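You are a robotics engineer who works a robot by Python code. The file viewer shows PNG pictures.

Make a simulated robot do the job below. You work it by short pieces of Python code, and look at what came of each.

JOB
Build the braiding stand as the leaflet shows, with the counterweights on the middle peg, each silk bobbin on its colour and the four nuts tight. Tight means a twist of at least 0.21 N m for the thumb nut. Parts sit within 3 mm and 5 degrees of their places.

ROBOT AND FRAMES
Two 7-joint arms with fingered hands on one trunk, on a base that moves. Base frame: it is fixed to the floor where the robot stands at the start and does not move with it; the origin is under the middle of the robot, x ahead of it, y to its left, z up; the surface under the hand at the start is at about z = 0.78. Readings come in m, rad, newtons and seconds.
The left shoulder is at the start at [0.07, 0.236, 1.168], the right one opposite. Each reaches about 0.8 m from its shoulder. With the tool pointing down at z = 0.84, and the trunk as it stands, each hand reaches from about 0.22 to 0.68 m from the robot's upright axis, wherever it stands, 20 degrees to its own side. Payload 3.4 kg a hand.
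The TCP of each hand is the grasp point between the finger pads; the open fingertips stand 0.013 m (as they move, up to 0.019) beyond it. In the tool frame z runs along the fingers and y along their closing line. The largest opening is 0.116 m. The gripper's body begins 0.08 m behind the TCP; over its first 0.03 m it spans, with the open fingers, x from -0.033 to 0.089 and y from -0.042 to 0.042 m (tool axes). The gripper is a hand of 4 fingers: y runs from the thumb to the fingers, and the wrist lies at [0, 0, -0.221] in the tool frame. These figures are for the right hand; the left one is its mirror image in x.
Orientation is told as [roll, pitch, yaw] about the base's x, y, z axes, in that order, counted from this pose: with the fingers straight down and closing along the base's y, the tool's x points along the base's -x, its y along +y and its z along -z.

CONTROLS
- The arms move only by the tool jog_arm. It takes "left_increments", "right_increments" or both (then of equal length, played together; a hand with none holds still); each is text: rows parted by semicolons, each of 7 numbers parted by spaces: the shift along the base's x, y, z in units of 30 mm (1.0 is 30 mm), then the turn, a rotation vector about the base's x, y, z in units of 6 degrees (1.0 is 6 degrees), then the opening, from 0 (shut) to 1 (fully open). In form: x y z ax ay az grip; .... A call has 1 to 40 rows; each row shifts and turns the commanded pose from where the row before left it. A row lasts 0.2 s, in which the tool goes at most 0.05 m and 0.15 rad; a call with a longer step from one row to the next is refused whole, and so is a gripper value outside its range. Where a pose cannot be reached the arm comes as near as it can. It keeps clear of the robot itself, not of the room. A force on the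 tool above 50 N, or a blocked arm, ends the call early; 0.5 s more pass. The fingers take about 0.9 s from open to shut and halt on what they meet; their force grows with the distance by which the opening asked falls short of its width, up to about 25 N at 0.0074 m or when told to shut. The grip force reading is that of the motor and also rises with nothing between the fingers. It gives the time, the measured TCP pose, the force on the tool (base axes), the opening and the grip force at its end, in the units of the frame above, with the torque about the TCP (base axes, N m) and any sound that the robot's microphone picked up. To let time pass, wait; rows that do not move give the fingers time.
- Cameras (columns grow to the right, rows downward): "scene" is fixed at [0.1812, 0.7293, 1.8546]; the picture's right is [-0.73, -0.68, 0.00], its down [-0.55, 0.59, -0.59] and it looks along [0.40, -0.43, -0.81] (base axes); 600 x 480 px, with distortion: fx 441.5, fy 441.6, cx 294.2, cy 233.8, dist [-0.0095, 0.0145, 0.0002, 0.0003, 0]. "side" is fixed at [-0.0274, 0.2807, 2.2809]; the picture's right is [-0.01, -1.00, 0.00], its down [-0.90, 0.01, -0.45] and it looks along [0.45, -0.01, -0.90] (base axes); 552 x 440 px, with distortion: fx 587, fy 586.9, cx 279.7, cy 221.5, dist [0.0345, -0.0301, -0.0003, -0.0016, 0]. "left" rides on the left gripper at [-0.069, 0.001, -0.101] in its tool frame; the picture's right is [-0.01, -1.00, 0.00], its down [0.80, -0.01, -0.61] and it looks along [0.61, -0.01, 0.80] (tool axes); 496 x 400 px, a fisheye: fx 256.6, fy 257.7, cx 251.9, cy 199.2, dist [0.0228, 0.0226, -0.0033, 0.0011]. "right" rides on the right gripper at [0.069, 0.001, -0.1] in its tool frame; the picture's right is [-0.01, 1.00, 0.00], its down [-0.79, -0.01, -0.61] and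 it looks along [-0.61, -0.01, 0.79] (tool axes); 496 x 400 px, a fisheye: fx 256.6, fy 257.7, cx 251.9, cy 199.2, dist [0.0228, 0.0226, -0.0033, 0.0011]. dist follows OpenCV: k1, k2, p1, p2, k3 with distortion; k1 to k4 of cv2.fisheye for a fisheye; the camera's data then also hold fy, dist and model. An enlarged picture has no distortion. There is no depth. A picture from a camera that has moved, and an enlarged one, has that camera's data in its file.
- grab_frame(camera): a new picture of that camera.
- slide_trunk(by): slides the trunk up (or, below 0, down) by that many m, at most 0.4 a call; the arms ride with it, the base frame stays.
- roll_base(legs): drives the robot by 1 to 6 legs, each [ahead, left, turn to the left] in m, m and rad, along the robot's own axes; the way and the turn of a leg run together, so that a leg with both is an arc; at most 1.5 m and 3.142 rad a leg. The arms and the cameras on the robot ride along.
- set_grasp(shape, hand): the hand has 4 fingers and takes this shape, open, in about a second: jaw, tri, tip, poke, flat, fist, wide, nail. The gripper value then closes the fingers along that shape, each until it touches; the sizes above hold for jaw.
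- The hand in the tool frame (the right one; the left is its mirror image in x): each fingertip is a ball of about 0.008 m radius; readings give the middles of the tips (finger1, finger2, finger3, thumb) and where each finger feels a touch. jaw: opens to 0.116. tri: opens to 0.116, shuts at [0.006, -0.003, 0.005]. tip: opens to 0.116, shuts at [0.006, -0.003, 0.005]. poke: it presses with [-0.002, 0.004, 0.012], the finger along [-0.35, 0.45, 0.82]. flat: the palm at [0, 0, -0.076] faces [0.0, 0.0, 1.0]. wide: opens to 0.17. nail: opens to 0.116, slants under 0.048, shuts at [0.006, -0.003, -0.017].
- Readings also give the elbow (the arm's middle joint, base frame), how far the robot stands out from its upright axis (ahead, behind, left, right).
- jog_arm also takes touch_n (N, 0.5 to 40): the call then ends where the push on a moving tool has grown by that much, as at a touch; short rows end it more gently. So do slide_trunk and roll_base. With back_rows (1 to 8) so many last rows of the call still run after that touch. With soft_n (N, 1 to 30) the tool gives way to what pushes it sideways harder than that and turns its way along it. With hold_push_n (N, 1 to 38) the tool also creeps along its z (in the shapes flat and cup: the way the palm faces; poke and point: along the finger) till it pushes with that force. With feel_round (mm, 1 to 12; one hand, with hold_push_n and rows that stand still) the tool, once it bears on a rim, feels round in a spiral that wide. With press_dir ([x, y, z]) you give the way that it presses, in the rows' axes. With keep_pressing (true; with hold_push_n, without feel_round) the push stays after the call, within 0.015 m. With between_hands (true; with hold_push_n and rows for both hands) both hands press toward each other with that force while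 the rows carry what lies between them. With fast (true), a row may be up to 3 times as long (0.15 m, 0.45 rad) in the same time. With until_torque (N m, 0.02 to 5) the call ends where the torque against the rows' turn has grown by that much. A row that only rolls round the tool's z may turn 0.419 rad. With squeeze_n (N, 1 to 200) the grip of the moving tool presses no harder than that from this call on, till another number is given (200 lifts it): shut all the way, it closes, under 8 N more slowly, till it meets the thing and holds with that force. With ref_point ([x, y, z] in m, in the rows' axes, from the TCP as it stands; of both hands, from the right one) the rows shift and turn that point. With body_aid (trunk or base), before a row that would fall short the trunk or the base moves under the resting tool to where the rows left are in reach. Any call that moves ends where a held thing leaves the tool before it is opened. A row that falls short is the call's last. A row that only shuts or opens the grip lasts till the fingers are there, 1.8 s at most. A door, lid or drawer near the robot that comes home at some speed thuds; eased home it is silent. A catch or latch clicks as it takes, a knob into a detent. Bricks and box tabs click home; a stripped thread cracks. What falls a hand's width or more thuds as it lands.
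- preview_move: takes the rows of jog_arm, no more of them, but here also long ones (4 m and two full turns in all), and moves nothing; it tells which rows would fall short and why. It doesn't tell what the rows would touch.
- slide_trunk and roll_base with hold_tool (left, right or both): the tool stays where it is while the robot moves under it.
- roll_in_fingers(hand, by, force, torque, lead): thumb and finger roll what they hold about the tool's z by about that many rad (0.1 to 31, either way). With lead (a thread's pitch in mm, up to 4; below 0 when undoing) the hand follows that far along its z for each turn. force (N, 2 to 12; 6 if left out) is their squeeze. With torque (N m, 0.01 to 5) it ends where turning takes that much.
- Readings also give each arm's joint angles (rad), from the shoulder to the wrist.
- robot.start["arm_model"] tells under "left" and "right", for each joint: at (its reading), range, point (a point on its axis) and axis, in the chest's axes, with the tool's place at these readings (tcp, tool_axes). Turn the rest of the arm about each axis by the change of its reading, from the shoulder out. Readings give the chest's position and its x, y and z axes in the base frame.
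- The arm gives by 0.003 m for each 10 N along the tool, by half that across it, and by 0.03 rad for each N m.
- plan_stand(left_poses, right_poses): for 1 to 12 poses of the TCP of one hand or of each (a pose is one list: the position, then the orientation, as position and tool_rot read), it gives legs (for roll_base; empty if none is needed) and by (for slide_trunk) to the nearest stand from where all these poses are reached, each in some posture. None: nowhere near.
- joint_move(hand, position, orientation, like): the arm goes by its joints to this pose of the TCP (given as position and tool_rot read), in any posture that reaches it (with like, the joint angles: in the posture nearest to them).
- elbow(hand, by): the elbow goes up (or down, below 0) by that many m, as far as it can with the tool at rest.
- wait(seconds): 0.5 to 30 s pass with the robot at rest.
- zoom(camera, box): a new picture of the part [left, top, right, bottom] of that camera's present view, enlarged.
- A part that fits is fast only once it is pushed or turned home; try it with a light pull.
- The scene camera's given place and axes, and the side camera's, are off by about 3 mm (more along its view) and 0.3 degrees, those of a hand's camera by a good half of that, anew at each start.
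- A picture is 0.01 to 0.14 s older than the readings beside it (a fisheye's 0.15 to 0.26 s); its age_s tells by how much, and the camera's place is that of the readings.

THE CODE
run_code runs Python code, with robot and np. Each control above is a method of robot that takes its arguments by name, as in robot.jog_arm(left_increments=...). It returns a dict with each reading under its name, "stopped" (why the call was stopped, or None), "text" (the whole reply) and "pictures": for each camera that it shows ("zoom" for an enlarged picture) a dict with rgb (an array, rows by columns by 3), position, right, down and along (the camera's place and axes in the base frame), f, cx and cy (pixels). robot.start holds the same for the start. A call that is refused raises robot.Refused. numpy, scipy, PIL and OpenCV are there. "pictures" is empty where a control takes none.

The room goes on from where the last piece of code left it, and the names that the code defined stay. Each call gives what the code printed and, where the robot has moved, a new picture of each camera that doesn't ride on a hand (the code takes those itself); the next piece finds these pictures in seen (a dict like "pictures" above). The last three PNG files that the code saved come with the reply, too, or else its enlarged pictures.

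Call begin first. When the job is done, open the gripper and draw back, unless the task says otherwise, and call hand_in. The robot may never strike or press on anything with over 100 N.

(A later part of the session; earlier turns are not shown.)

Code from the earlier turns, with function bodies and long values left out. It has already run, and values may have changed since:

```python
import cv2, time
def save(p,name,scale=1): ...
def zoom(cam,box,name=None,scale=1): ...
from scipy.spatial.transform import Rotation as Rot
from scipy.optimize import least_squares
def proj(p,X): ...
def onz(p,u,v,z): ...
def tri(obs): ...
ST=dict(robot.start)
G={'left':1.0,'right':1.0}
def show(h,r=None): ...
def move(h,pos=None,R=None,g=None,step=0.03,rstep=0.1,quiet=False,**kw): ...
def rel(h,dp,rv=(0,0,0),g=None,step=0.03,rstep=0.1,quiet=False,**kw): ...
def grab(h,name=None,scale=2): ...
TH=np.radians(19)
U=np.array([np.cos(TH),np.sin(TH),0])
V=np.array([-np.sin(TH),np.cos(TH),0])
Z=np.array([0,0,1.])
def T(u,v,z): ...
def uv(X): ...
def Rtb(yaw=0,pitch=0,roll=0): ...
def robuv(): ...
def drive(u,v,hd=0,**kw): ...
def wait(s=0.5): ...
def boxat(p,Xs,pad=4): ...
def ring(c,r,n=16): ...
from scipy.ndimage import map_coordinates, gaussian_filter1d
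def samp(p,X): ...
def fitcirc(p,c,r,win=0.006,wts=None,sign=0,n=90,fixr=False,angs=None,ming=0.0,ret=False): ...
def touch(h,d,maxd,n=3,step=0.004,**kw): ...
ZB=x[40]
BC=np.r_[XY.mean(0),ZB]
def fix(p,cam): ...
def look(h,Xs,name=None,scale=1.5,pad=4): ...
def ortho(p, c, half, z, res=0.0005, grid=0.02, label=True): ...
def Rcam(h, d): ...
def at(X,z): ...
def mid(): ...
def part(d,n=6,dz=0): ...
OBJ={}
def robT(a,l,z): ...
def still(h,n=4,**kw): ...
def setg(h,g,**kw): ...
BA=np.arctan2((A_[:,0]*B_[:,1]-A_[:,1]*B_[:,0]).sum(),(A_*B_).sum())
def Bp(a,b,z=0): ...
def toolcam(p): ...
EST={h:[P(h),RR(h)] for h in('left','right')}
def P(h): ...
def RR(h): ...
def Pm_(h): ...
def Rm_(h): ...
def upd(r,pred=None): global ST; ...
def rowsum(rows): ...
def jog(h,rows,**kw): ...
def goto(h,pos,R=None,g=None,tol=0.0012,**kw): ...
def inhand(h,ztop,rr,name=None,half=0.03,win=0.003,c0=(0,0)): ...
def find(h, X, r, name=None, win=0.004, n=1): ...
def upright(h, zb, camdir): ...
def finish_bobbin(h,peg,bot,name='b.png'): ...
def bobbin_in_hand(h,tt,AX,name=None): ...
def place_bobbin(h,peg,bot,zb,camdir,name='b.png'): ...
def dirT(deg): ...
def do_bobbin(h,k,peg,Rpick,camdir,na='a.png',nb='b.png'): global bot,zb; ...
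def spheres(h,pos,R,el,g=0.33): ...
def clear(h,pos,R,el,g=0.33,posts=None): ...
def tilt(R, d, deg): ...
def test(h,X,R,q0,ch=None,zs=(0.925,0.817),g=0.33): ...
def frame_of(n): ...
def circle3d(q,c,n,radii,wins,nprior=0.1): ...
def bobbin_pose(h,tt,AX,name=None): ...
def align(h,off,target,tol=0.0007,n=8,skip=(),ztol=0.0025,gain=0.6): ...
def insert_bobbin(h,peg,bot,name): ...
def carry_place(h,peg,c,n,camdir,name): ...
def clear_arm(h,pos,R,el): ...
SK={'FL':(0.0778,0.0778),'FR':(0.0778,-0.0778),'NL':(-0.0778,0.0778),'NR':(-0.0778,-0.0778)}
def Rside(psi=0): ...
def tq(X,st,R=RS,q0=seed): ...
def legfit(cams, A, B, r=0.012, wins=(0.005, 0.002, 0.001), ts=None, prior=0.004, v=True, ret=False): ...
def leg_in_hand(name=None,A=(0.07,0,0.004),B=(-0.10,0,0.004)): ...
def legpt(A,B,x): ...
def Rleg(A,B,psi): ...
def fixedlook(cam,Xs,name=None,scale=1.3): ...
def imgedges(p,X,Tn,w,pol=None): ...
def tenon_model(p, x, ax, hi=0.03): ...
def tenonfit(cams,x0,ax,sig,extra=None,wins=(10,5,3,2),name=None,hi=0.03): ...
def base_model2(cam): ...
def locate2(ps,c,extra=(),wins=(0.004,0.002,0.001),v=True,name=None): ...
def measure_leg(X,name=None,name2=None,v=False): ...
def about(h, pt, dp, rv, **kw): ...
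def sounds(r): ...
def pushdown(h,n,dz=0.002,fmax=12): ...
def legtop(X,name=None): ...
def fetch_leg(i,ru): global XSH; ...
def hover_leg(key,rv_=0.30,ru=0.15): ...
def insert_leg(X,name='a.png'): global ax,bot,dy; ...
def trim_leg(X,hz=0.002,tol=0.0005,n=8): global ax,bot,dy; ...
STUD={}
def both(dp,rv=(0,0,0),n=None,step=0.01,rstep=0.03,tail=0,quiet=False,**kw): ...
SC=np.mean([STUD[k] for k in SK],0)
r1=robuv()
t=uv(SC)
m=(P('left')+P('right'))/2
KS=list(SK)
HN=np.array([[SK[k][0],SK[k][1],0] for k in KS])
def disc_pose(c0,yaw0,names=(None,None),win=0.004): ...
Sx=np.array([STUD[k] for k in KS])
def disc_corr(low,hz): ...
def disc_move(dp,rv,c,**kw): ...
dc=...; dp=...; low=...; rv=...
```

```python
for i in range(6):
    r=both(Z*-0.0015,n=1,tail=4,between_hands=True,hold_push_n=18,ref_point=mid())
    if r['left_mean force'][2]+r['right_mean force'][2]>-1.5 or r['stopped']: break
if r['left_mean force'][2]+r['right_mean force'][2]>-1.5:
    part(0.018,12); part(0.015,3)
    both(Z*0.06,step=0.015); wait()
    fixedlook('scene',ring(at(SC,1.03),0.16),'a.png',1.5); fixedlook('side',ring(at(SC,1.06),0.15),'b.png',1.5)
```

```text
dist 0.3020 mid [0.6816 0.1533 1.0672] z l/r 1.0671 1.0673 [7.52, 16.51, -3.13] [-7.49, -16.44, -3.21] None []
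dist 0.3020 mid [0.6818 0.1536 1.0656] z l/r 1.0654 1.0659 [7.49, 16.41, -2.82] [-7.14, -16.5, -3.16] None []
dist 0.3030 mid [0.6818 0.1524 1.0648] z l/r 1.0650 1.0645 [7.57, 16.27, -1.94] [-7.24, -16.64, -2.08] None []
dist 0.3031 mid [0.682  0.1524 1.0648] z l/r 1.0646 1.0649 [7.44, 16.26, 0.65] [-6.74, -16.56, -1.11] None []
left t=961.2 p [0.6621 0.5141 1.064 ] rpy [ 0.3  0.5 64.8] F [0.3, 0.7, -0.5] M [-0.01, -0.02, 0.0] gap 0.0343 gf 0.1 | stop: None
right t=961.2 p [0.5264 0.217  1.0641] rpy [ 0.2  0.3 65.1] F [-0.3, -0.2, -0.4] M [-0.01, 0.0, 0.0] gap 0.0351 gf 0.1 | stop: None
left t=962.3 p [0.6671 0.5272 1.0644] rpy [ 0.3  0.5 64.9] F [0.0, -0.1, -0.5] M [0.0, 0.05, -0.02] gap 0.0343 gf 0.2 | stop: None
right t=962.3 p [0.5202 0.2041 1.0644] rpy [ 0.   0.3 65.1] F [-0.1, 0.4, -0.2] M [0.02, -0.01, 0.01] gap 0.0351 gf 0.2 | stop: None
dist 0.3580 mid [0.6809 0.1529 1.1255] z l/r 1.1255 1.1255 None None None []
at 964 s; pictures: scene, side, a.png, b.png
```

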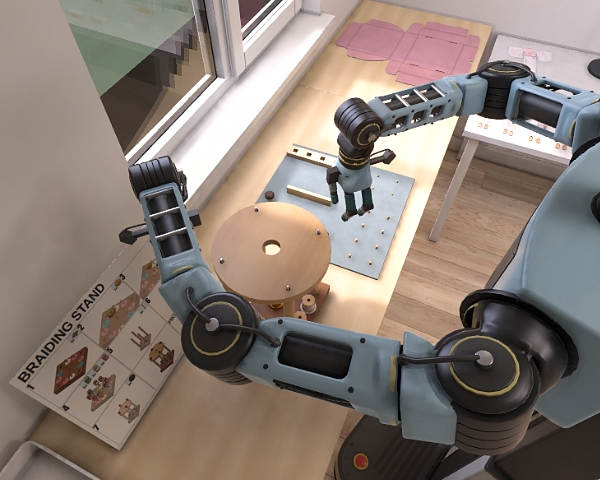

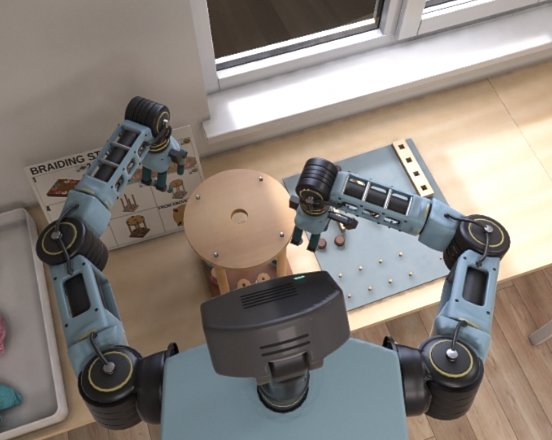

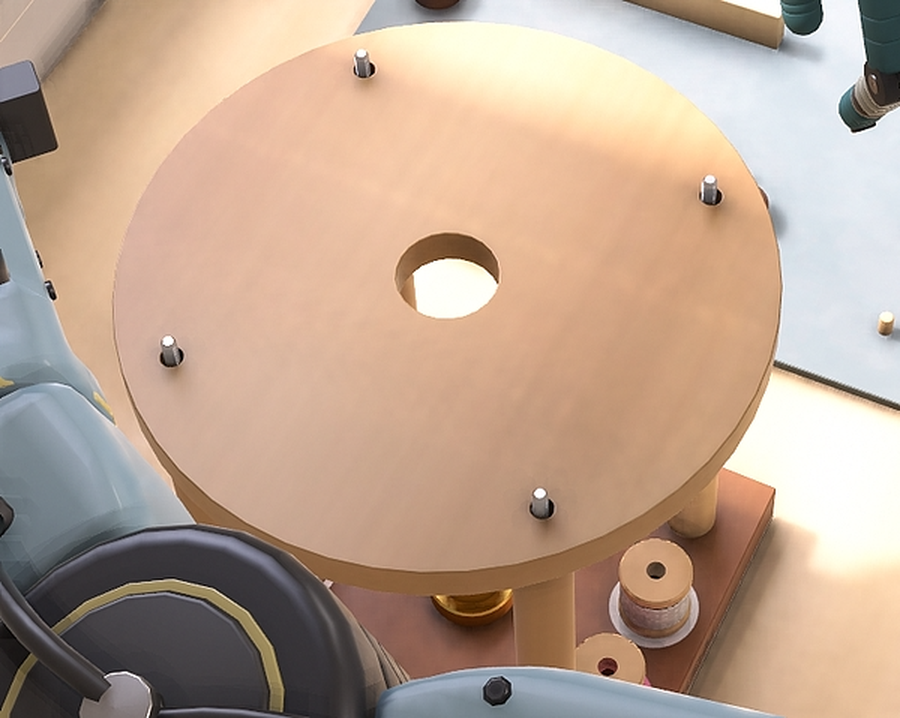

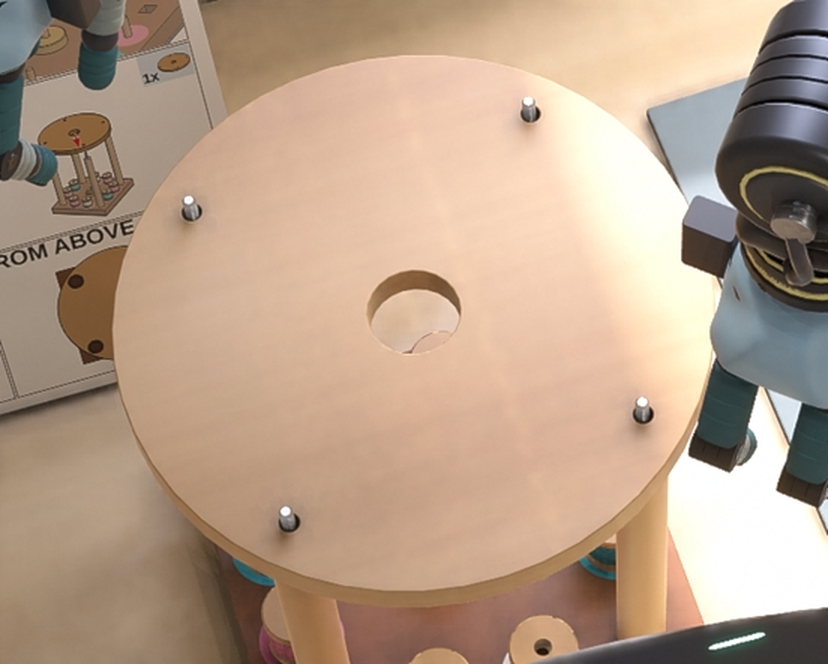

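```python
rel('left',Z*0.02,quiet=True)
move('left',T(0.62,0.47,1.15),Rcam('left',dirT(0)),rstep=0.14,quiet=True)
move('left',robT(0.24,0.36,1.2),Rtb(-18),rstep=0.14)
move('right',T(0.55,-0.10,1.15),Rcam('right',dirT(-30)),rstep=0.14)
drive(0.13,0.12,0); drive(0.2,0.12,0)
def survey(keys=None,name=None):
    global DCT
    ps=[fixedlook(cam,ring(DCT,0.135),None) for cam in('side','scene')]
    ob=[]
    for cam in('side','scene'):
        p=fixedlook(cam,ring(DCT,0.03)); o=fitcirc(p,DCT,0.0199,0.003)
        if o and o[2]>0.7: ob.append((p,*proj(p,o[0])[0]))
    if len(ob)==2: DCT,rs=tri(ob)
    elif ob: DCT=onz(*ob[0],DCT[2])
    print('disc top centre off',np.round((uv(DCT)-uv(at(BC,ZB+0.258)))*1000,2),len(ob))
    for k in (KS if keys is None else keys):
        Xt=STUD[k]; ob=[]
        for cam in('side','scene'):
            p=fixedlook(cam,ring(Xt,0.025)); c=proj(p,Xt)[0]; im=p['rgb'].astype(float).min(2)
            yy,xx=np.mgrid[:im.shape[0],:im.shape[1]]; near=np.hypot(xx-c[0],yy-c[1])<16; m=(im>min(245,im[near].max()-8))&near
            o=fitcirc(p,onz(p,xx[m].mean(),yy[m].mean(),Xt[2]),0.002,0.0007,[1,1,1],-1)
            if o and o[2]>0.8 and abs(o[1]-0.002)<0.0003: ob.append((p,*proj(p,o[0])[0]))
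        if len(ob)==2: STUD[k],rs=tri(ob)
        elif ob: STUD[k]=onz(*ob[0],Xt[2])
        print(' ',k,len(ob),np.round((uv(STUD[k])-uv(at(Bp(*SK[k]),ZB+0.268)))*1000,2))
    if name: save(np.hstack([p['rgb'][:440] for p in ps]),name)
DCT=at(SC,ZB+0.258); survey(name='a.png')
```

```text
left t=969.1 p [0.3361 0.6367 1.1877] rpy [-0.1  0.1  5.8] F [0.1, 0.0, 0.0] M [-0.04, -0.01, 0.02] gap 0.0343 gf 0.2 | stop: None
right t=972.3 p [0.5526 0.0845 1.1516] rpy [  0.1   0.1 169.5] F [-0.1, -0.1, 0.0] M [-0.01, 0.01, -0.01] gap 0.0351 gf 0.1 | stop: None
robot [0.1344 0.1192 0.0795] None
robot [0.1929 0.1235 0.0222] None
disc top centre off [-0.26 -0.72 -1.14] 2
  FL 2 [-0.24 -0.81 -0.13]
  FR 2 [-0.13 -0.16 -0.11]
  NL 2 [ 0.23 -0.4  -0.1 ]
  NR 1 [ 0.35 -0.42  0.06]
at 977 s; pictures: scene, side, a.png
```

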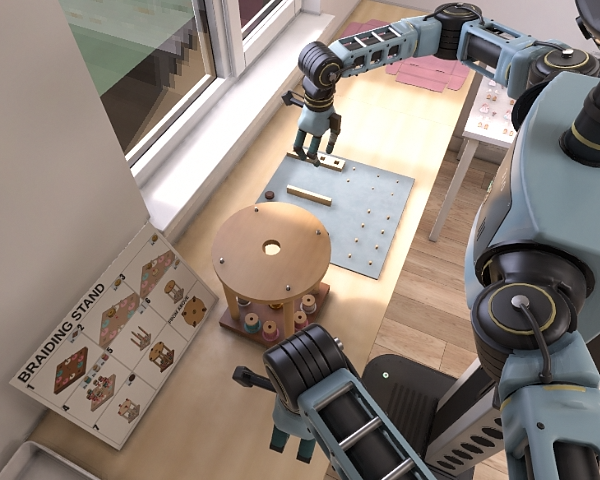

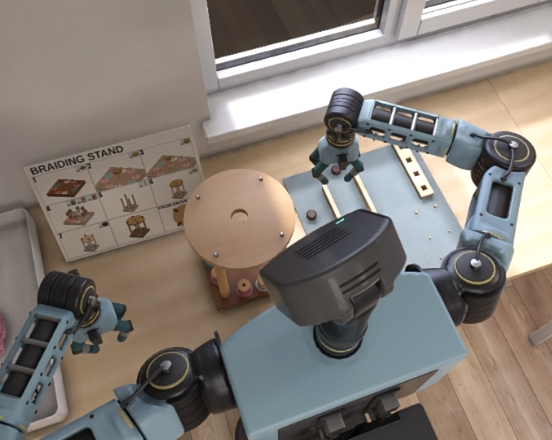

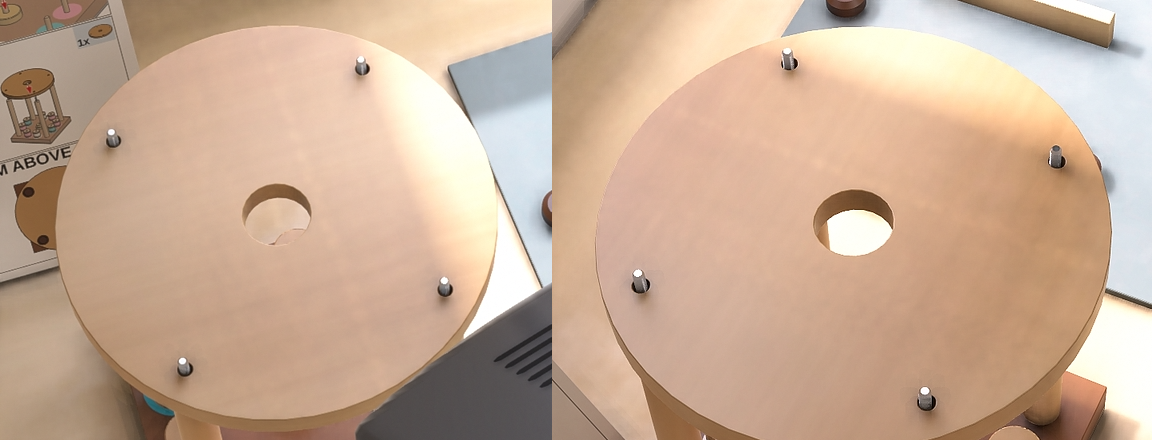

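```python
print(uv(P('right')),uv(P('left')))
move('right',T(0.66,-0.13,1.13),Rcam('right',dirT(-10)),quiet=True)
r=upd(robot.slide_trunk(by=-0.15)); print(ST['chest position'])
NUT={k:at(OBJ[k],0.8058) for k in('nut1','nut2','nut3','nut4')}
def pick_nut(k,camdeg,name=None,via=None):
    h='right'; R=Rcam(h,dirT(camdeg)); X=NUT[k]
    move(h,at(X-V*0.03,0.88),R,g=0.27,rstep=0.14,quiet=True)
    goto(h,at(X,0.85),R,step=0.015); wait()
    X2=find(h,X,0.011,name,win=0.0025); X=(X+X2)/2
    r=goto(h,at(X,0.815),R,step=0.008,touch_n=4)
    if r['stopped']: return False
    r=move(h,at(X,0.8025),R,step=0.003,touch_n=4); wait()
    q,o=inhand(h,P(h)[2]-0.8058,[0.011],win=0.002); e=o[0][0]*[1,1,0]
    if np.linalg.norm(e)>0.001: rel(h,RR(h)@e*0.8,quiet=True)
    print('  F',still(h),ST.get('right_touch'))
    setg(h,0.0,squeeze_n=25); still(h,3); show(h); print('  touch',ST.get(h+'_touch'),ST['right_fingertips'])
    rel(h,Z*0.01,step=0.004,quiet=True); rel(h,Z*0.04,step=0.012,quiet=True); return True
if pick_nut('nut1',-10,'a.png'):
    q,o=inhand('right',-0.0035,[0.011],'b.png',win=0.002)
```

```text
[ 0.6713 -0.0742  1.1526] [0.4651 0.4816 1.1883]
[0.1482, 0.1808, 1.2656]
right t=982.6 p [0.6446 0.1583 0.8487] rpy [   0.1   -0.2 -171.1] F [0.1, -0.6, -1.2] M [0.0, 0.0, -0.01] gap 0.0304 gf 0.2 | stop: None
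  found [ 0.6602 -0.0604  0.8058] 10.95 0.98 shift [-0.2946 -0.4304  0.    ]
right t=984.9 p [0.6462 0.1568 0.814 ] rpy [   0.1   -0.2 -171.1] F [-0.2, 0.1, 0.3] M [0.02, -0.01, -0.02] gap 0.0304 gf 0.1 | stop: None
right t=986.5 p [0.6434 0.1584 0.803 ] rpy [   0.     0.3 -171. ] F [0.2, 0.1, -0.1] M [-0.03, -0.01, 0.0] gap 0.0304 gf 0.0 | stop: None
  in hand r=0.0110: (array([ 0.3637,  0.4321, -3.1375]), np.float64(11.27), np.float64(0.63))
  F [0.27 0.06 0.  ] None
right t=990.3 p [0.6437 0.1576 0.8028] rpy [  -0.1    0.4 -171. ] F [0.1, -0.8, 0.7] M [-0.01, -0.01, -0.02] gap 0.0 gf 25.0 | stop: None
  touch None [[0.0192, 0.0067, 0.0023], [-0.0194, 0.003, 0.0031], [-0.0194, -0.0055, 0.0047], [0.0191, 0.001, 0.0023]]
  in hand r=0.0110: (array([ 1.83  , -0.3704, -3.5   ]), np.float64(11.37), np.float64(0.6))
at 992 s; pictures: scene, side, a.png, b.png
```

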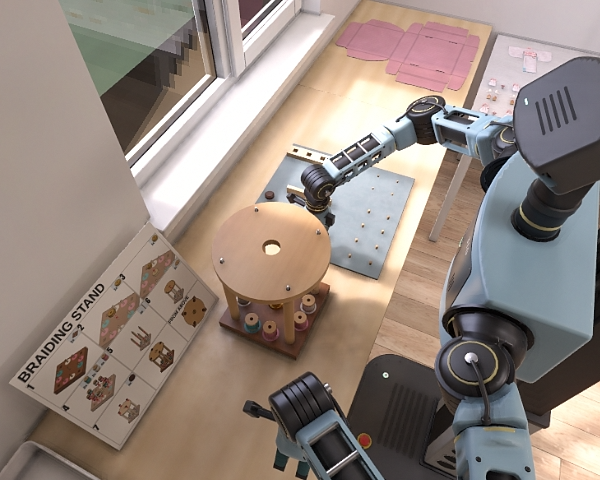

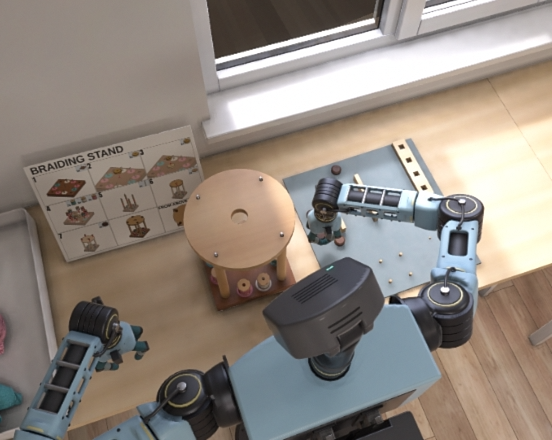

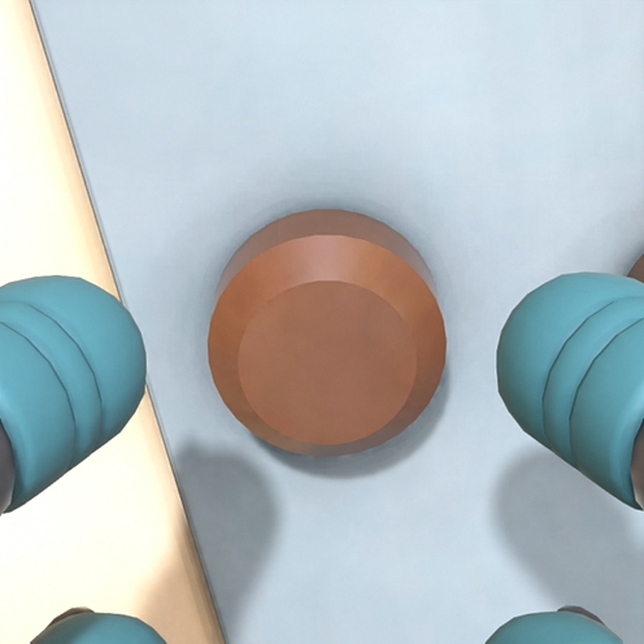

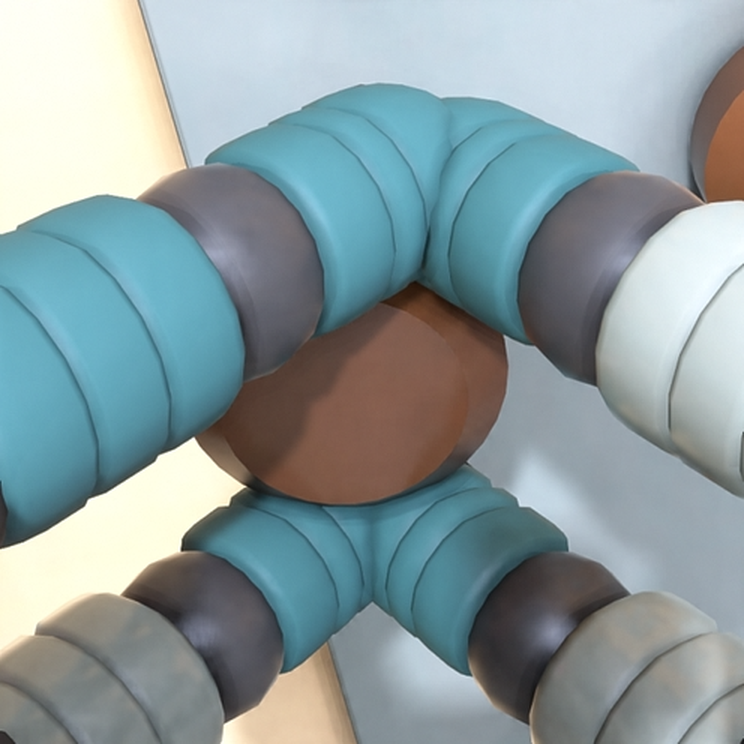

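```python
print(ST.get('right_touch'),ST['right_fingertips'])
rel('right',-Z*0.04,step=0.008,quiet=True); r=touch('right',-Z,0.0095,2.5,0.002)
r=jog('right',[[0]*6+[g] for g in (0.04,0.08,0.12,0.16,0.2,0.27,0.27,0.27)]); print(sounds(r))
wait(); q,o=inhand('right',P('right')[2]-0.8058,[0.011],'a.png',win=0.003)
rel('right',Z*0.04,step=0.01); wait()
NUT['nut1']=find('right',NUT['nut1'],0.011,'b.png',win=0.004)
p=look('right',ring(NUT['nut1'],0.025))
for dz in(0.003,0.004,0.005):
    o=fitcirc(p,NUT['nut1']-Z*dz,0.015,0.0012); print(dz,uv(o[0]),o[1:])
```

```text
None [[0.0192, 0.0067, 0.0023], [-0.0194, 0.003, 0.0031], [-0.0194, -0.0055, 0.0047], [0.0191, 0.001, 0.0023]]
right t=995.8 p [0.6443 0.1592 0.8044] rpy [  -0.1    0.4 -171.1] F [0.4, 0.2, -0.5] M [-0.02, 0.01, -0.01] gap 0.0 gf 24.6 | stop: None
[]
  in hand r=0.0110: (array([-1.774 ,  1.5057, -2.4466]), np.float64(11.13), np.float64(0.63))
right t=1000.9 p [0.6452 0.1594 0.8433] rpy [  -0.1    0.4 -171.1] F [0.6, -0.2, -0.2] M [-0.01, 0.03, -0.01] gap 0.0304 gf 0.7 | stop: None
  found [ 0.6612 -0.0604  0.8058] 12.91 0.58 shift [ 0.6673 -0.4055  0.    ]
0.003 [ 0.6613 -0.061   0.8028] (np.float64(0.014643876500831883), np.float64(0.6888888888888889))
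0.004 [ 0.6612 -0.0608  0.8018] (np.float64(0.014632952455664266), np.float64(0.6111111111111112))
0.005 [ 0.6613 -0.0607  0.8008] (np.float64(0.014799655695896578), np.float64(0.5222222222222223))
at 1001 s; pictures: scene, side, a.png, b.png
```

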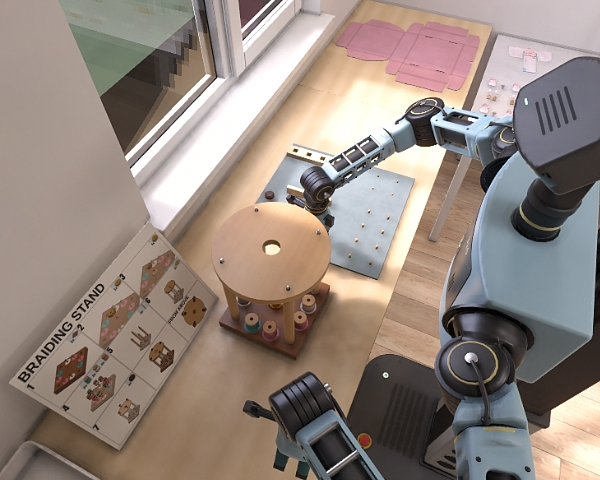

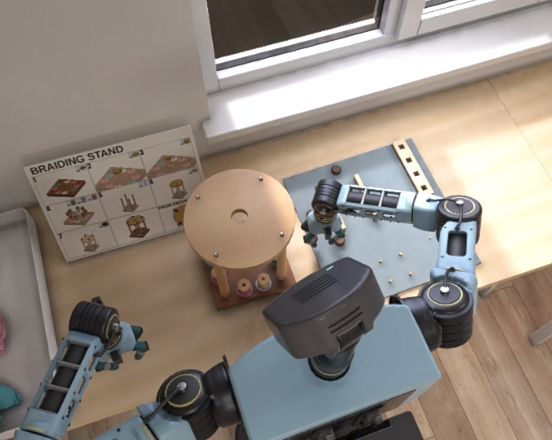

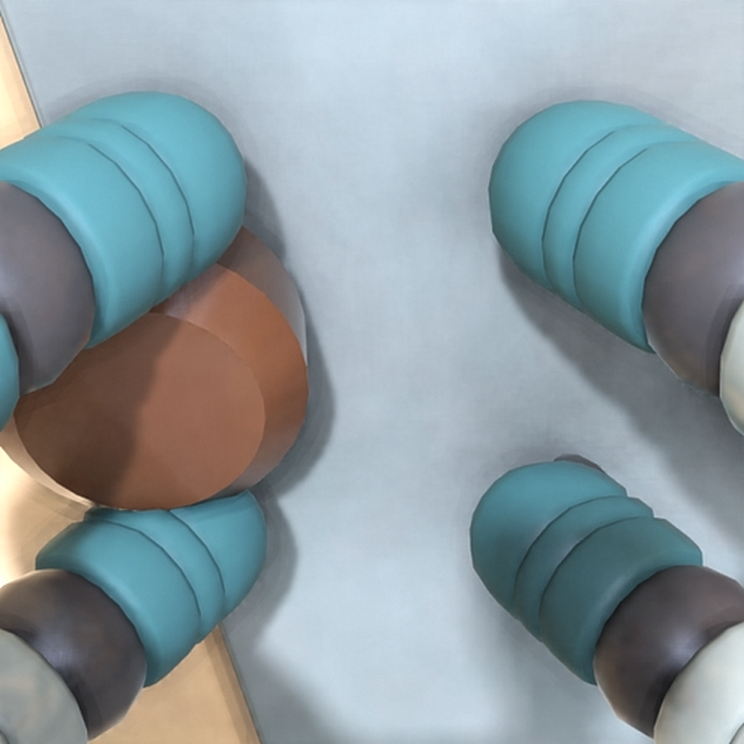

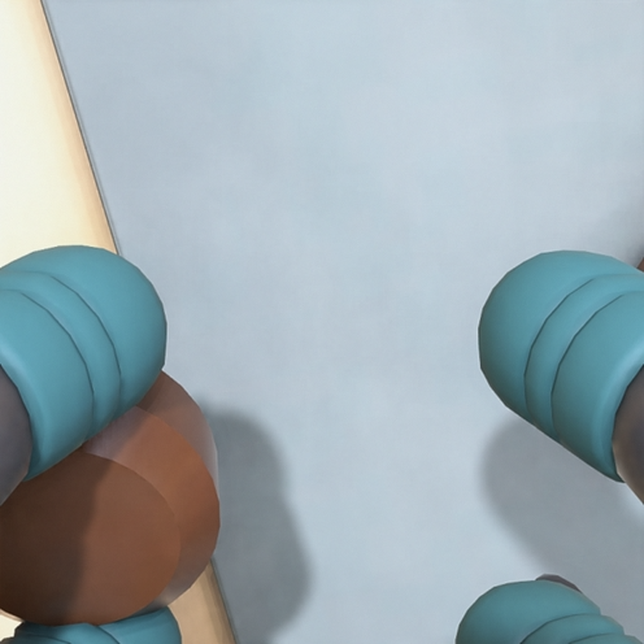

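```python
Rn=Rcam('right',U); PIN=T(0.5564,-0.0742,0.801)
move('right',at(PIN-V*0.043,0.835),Rn,step=0.01,rstep=0.05); wait()
print(ST.get('right_touch'),ST['right_fingertips'])
p=fix(grab('right'),'right'); save(p,'a.png',2)
save(ortho(p,(0.555,-0.11),0.06,0.801,0.00015,0.01),'b.png')
fixedlook('scene',ring(P('right'),0.05),'c.png')
```

```text
right t=1004.8 p [0.5625 0.069  0.8338] rpy [  -0.2   -0.2 -160.7] F [-0.2, -0.2, -0.3] M [-0.03, -0.01, 0.01] gap 0.0304 gf 0.7 | stop: None
[None, None, [-0.0139, -0.0285, 0.0103], [0.0151, -0.0253, 0.0056]] [[0.0187, 0.0227, 0.0047], [-0.0186, 0.022, 0.0047], [-0.0187, -0.0233, 0.0045], [0.0188, -0.0219, 0.0042]]
at 1005 s; pictures: scene, side, a.png, b.png, c.png
```

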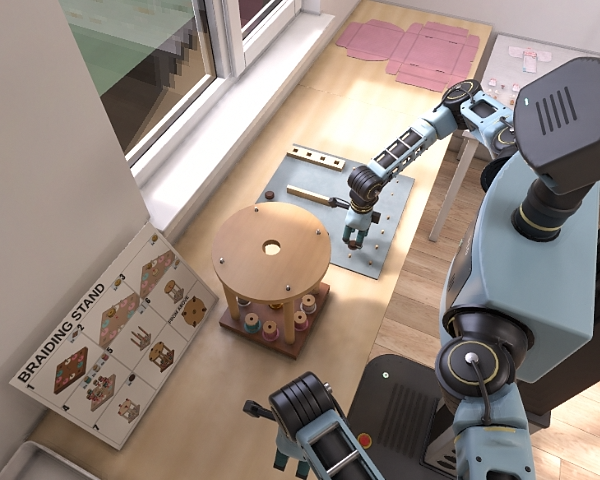

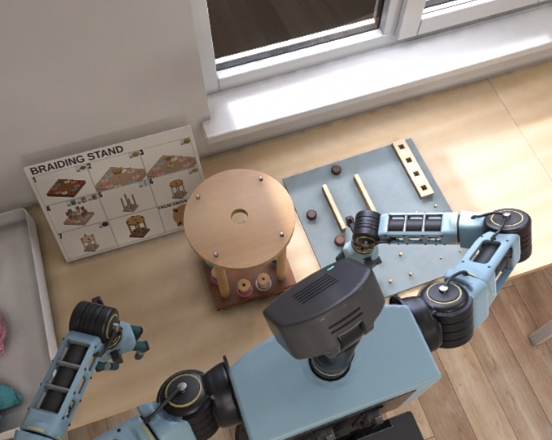

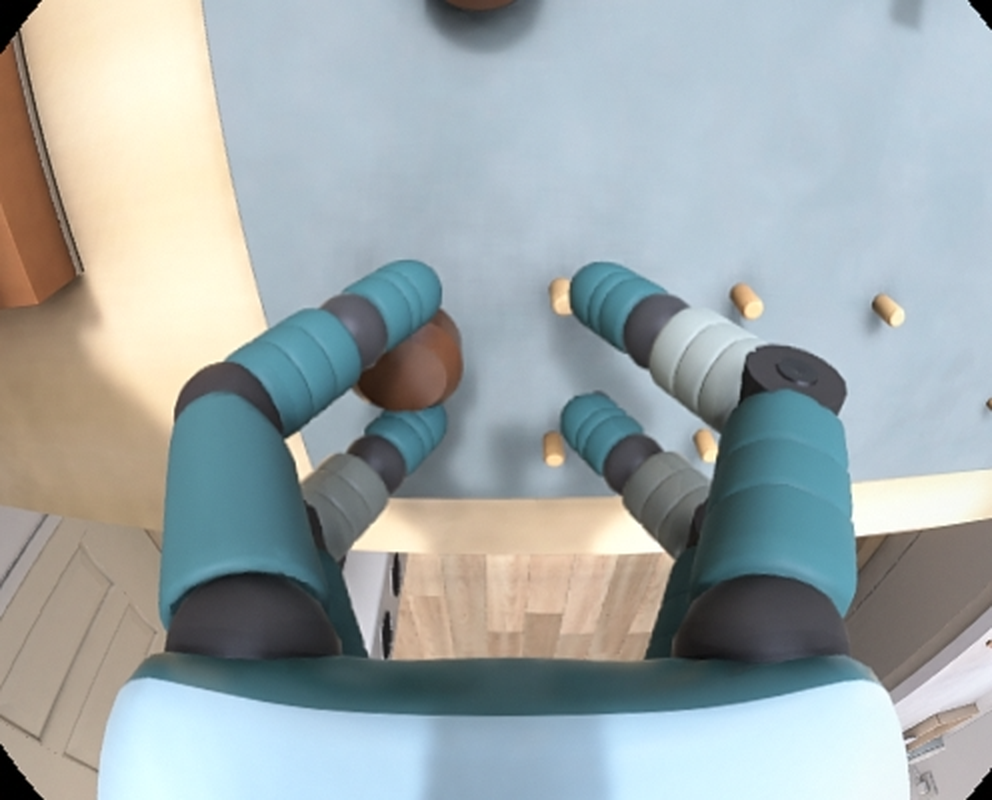

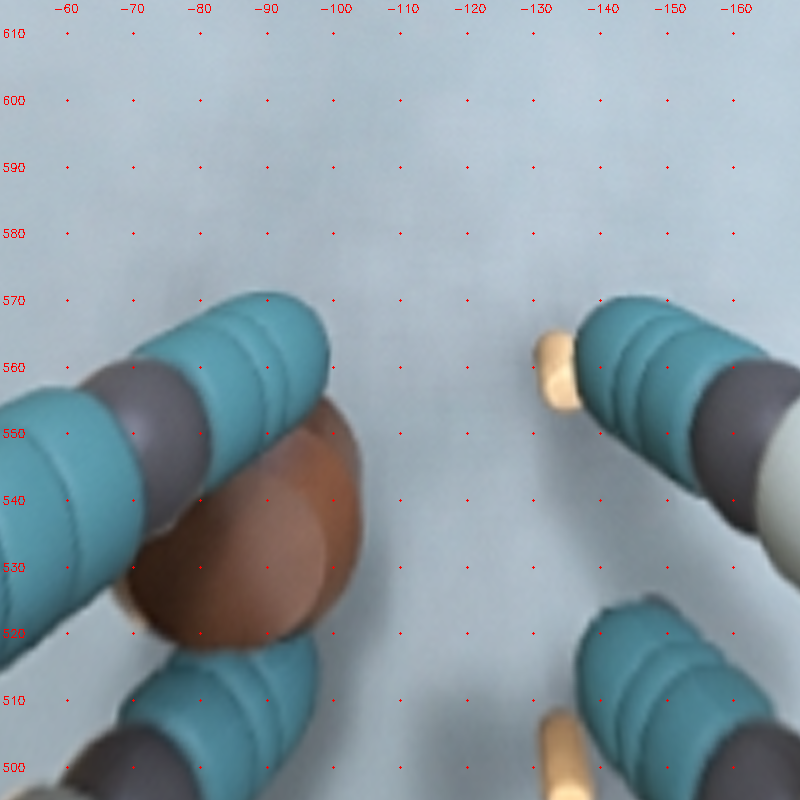

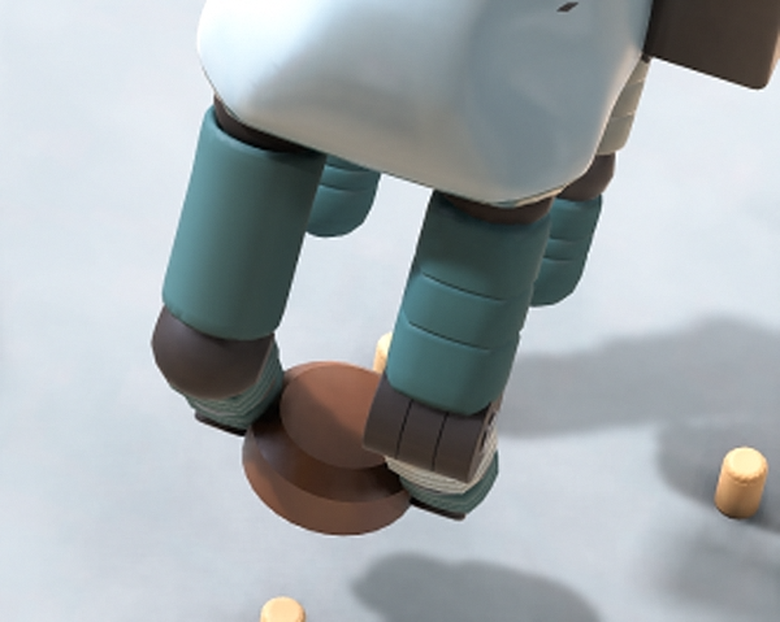

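```python
goto('right',at(PIN-V*0.051,0.825),Rn,step=0.005)
r=move('right',at(PIN-V*0.051,0.8055),Rn,step=0.003,touch_n=2.5); print(still('right'))
for i in range(14):
    r=jog('right',[list(V*0.002/0.03)+[0,0,0,G['right']]]+[[0]*6+[G['right']]]*3); F=uv(np.array(r['right_mean force']))
    print(i,np.round(uv(Pm_('right')),4),np.round(F,1),r.get('right_touch'),sounds(r))
    if abs(F[1])>9 or r['stopped']: break
grab('right','a.png',2); fixedlook('scene',ring(P('right'),0.05),'b.png')
```

```text
right t=1006.8 p [0.5681 0.0619 0.8238] rpy [  -0.2   -0.2 -160.7] F [-0.4, 0.2, -0.8] M [0.03, -0.02, 0.02] gap 0.0304 gf 1.0 | stop: None
right t=1008.7 p [0.5662 0.0635 0.8046] rpy [   0.4   -0.3 -161.3] F [0.0, 0.1, 0.0] M [-0.01, -0.01, 0.01] gap 0.0304 gf 0.2 | stop: None
[ 0.05 -0.03 -0.45]
0 [ 0.5564 -0.124   0.8066] [-0.5  0.2  0.2] [None, None, [-0.014, -0.0279, 0.0097], [0.0151, -0.0247, 0.0065]] []
1 [ 0.5562 -0.1214  0.8064] [-0.4  0.3 -0.1] [None, None, [-0.0144, -0.0281, 0.0098], [0.0152, -0.0252, 0.0064]] []
2 [ 0.5557 -0.12    0.8053] [ 0.4 -0.9  0.1] [None, None, [-0.014, -0.0281, 0.0101], [0.0151, -0.0252, 0.0058]] []
3 [ 0.5565 -0.1181  0.8061] [-0.6 -2.3 -0.2] [None, None, [-0.0137, -0.0269, 0.0088], [0.0146, -0.0217, 0.0037]] []
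4 [ 0.5567 -0.1168  0.8043] [-1.  -3.8  0.8] [None, None, [-0.014, -0.0263, 0.0078], [0.0152, -0.0203, 0.0038]] []
5 [ 0.5564 -0.1154  0.8056] [ 0.2 -4.7 -0.6] [None, None, [-0.0133, -0.0241, 0.0088], [0.0153, -0.021, 0.0042]] []
6 [ 0.5559 -0.1125  0.8062] [-0.1 -5.8 -0.4] [None, None, [-0.0147, -0.023, 0.0087], [0.0154, -0.0213, 0.0049]] []
7 [ 0.5561 -0.1087  0.8061] [-0.6 -1.1  0.2] None []
8 [ 0.5571 -0.107   0.8061] [-0.2  0.1 -0. ] None []
9 [ 0.5568 -0.1056  0.8076] [-0.1  0.1 -0. ] None []
10 [ 0.5568 -0.1029  0.806 ] [-0.   0.4  0.1] None []
11 [ 0.5552 -0.1004  0.8067] [-0.1 -0.  -0.2] None []
12 [ 0.5575 -0.0978  0.8072] [-0.1  0.1  0.1] None []
13 [ 0.556  -0.0956  0.8063] [-0. -0. -0.] None []
at 1023 s; pictures: scene, side, a.png, b.png
```

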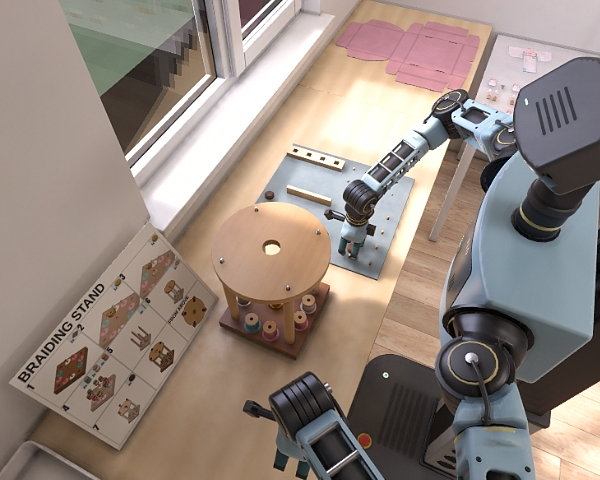

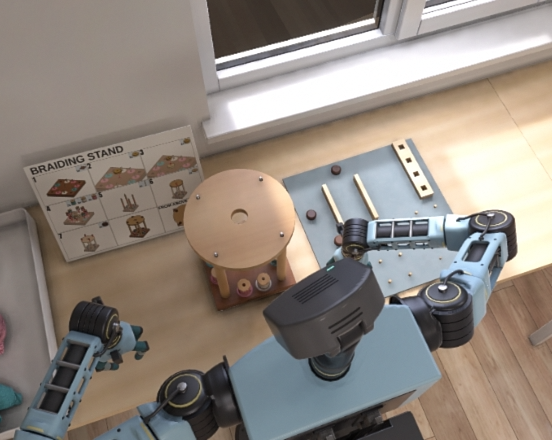

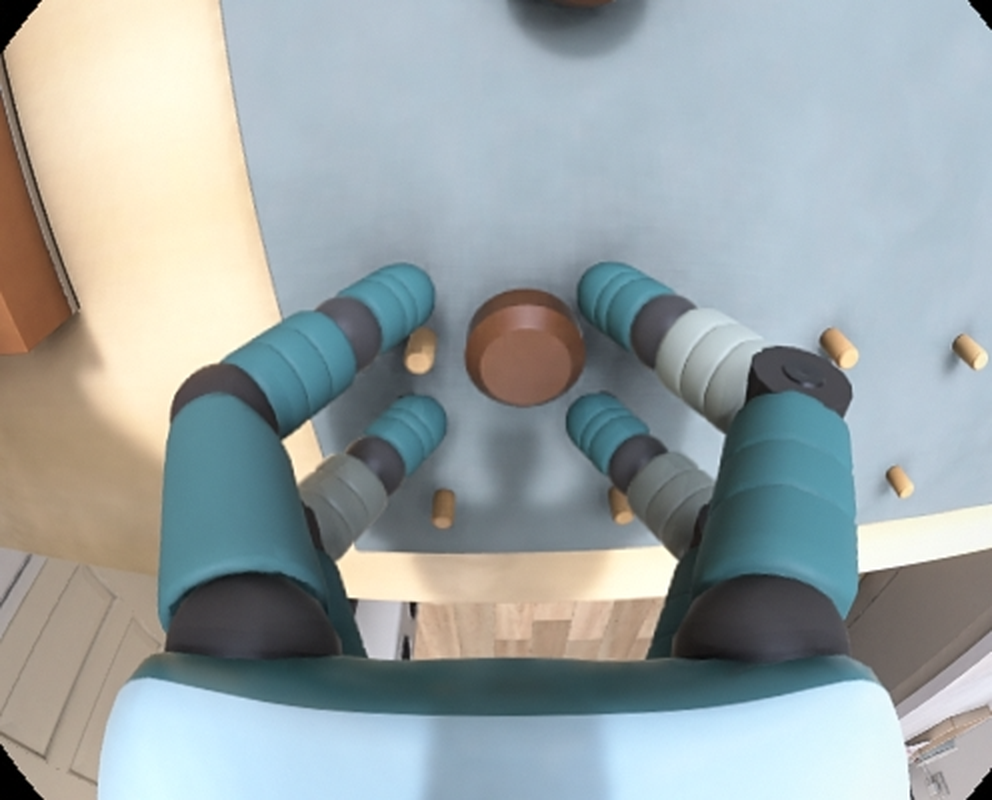

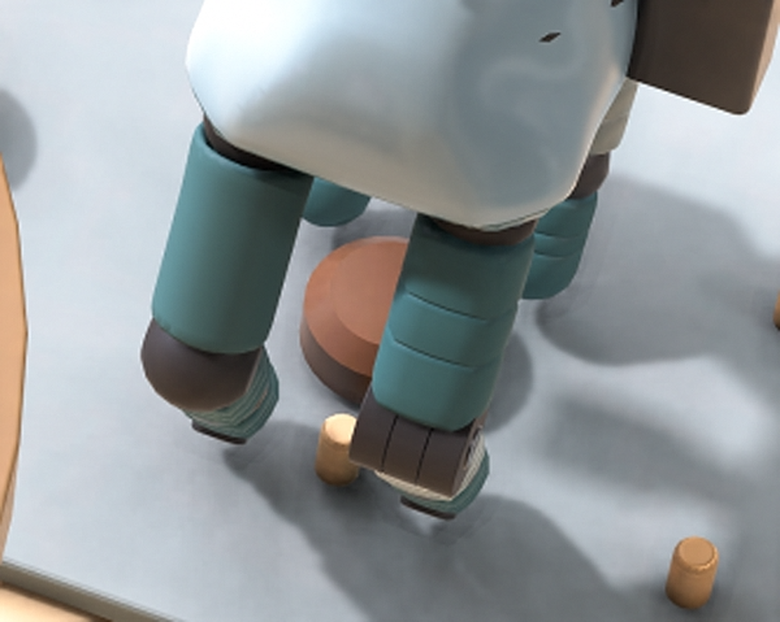

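```python
def rings3d(q,c,n,rings,wins,sig=(0.002,0.002,0.001,0.1,0.1),excl=None):
    c=np.array(c,float); n=np.array(n,float); B0=frame_of(n); c0=c.copy(); n0=n.copy(); x=np.zeros(5)
    def pose(x):
        nn=n0+B0[:,0]*x[3]+B0[:,1]*x[4]; return c0+B0@x[:3],nn/np.linalg.norm(nn)
    for w in wins:
        c,n=pose(x); B=frame_of(n); obs=[]
        dcam=B.T@(q['position']-c); a0=np.arctan2(dcam[1],dcam[0])
        for r_,dz,half in rings:
            a=a0+np.radians(np.linspace(-half,half,max(12,int(half/1.5)),endpoint=False)); D=np.stack([np.cos(a),np.sin(a),0*a],1)@B.T
            rs=np.linspace(-w,w,41); v,ok=samp(q,c+n*dz+D[:,None,:]*(r_+rs)[None,:,None]); g=np.linalg.norm(gaussian_filter1d(v,max(1,0.00012/(rs[1]-rs[0])),axis=1,order=1,mode='nearest'),axis=2)/(rs[1]-rs[0])*0.001
            k=g[:,2:-2].argmax(1)+2; ins=v[:,3]; red=ins[:,0]>ins[:,1]*1.12
            good=ok.all(1)&red&(g.max(1)>8)&(k>2)&(k<38)
            E=c+n*dz+D[good]*(r_+rs[k[good]])[:,None]; obs.append((r_,dz,E-q['position']))
        def f(x):
            cc,nn=pose(x); o=[]
            for r_,dz,d in obs:
                c2=cc+nn*dz; X=q['position']+d*(((c2-q['position'])@nn)/(d@nn))[:,None]; o.append((np.linalg.norm(X-c2,axis=1)-r_)/0.0001)
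            return np.concatenate(o)
        def ff(x):
            r=f(x); sc=max(1,w/0.0005); return np.r_[np.sign(r)*sc*np.sqrt(np.log1p((r/sc)**2))*0.5,x/np.array(sig)]
        x=least_squares(ff,x,x_scale=[.001,.001,.001,.02,.02]).x
    r=f(x); return pose(x)+(len(r),np.mean(np.abs(r)<2))
NR_=[(0.011,0,180),(0.015,-0.004,180)]
def nut_in_hand(c,n=(0,0,-1.),name=None,wins=(0.0018,0.001,0.0006,0.0004),sig=(0.003,0.003,0.001,0.1,0.1),v=True):
    h='right'; c=np.array(c,float); f=toolcam(fix(grab(h),h)); q=toolcam(fix(zoom(h,boxat(f,np.vstack([ring(c,0.024),ring(c+[0,0,0.016],0.02)]))),h))
    c,n,m,fr=rings3d(q,c,np.array(n,float),NR_,wins,sig)
    if v: print('  nut top',np.round(c*1000,2),'tilt',np.round(np.degrees(n[:2]),1),'n',m,'fit %.2f'%fr)
    if name:
        im=cv2.resize(q['rgb'],None,fx=1.5,fy=1.5,interpolation=cv2.INTER_CUBIC); B=frame_of(n)
        for r_,dz in[(0.011,0),(0.015,-0.004),(0.015,-0.013)]:
            for a in proj(q,c+ring([0,0,dz],r_,50)@B.T): cv2.circle(im,(int((a[0]+.5)*1.5),int((a[1]+.5)*1.5)),1,(0,255,0),-1)
        save(im,name)
    return c,n
PX=np.array([0.019,0,0])
EST['right']=[0.5*(P('right')+Pm_('right')),RR('right')]
rel('right',Z*0.04,step=0.008); wait()
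X=find('right',T(0.556,-0.1005,0.8058),0.011,None,win=0.003)
R=Rcam('right',dirT(38)); goto('right',at(X,0.845)-R@PX,R,g=0.37,rstep=0.1); wait()
X=0.5*(X+find('right',X,0.011,None,win=0.002))
goto('right',at(X,0.815)-R@PX,R,step=0.008,touch_n=4)
move('right',at(X,0.803)-R@PX,R,step=0.003,touch_n=3); wait()
c,n=nut_in_hand([0.019,0,P('right')[2]-0.8058],name='a.png')
```

```text
right t=1024.1 p [0.5563 0.0886 0.8472] rpy [   0.3   -0.1 -161.2] F [0.2, 0.2, 0.6] M [0.0, 0.01, -0.04] gap 0.033 gf 0.1 | stop: None
  found [ 0.5563 -0.1009  0.8058] 11.91 0.56 shift [ 0.272  -0.4216  0.    ]
right t=1026.4 p [0.5479 0.0706 0.8447] rpy [  -0.3   -0.1 -122.9] F [-0.1, -0.9, -0.1] M [-0.01, -0.01, 0.01] gap 0.0437 gf 0.1 | stop: None
  found [ 0.5572 -0.1006  0.8058] 10.87 0.9 shift [0.8907 0.3205 0.    ]
right t=1028.6 p [0.5486 0.0709 0.8138] rpy [  -0.3   -0.2 -123. ] F [0.1, 0.0, 0.5] M [-0.01, 0.02, -0.01] gap 0.0437 gf 0.2 | stop: None
right t=1029.8 p [0.5499 0.0686 0.8036] rpy [  -0.3    0.3 -123.1] F [-0.4, 0.3, 0.0] M [-0.01, -0.01, -0.03] gap 0.0437 gf 0.1 | stop: None
  nut top [18.92 -1.18 -1.69] tilt [ 0.3 -0.3] n 239 fit 0.97
at 1030 s; pictures: scene, side, a.png
```

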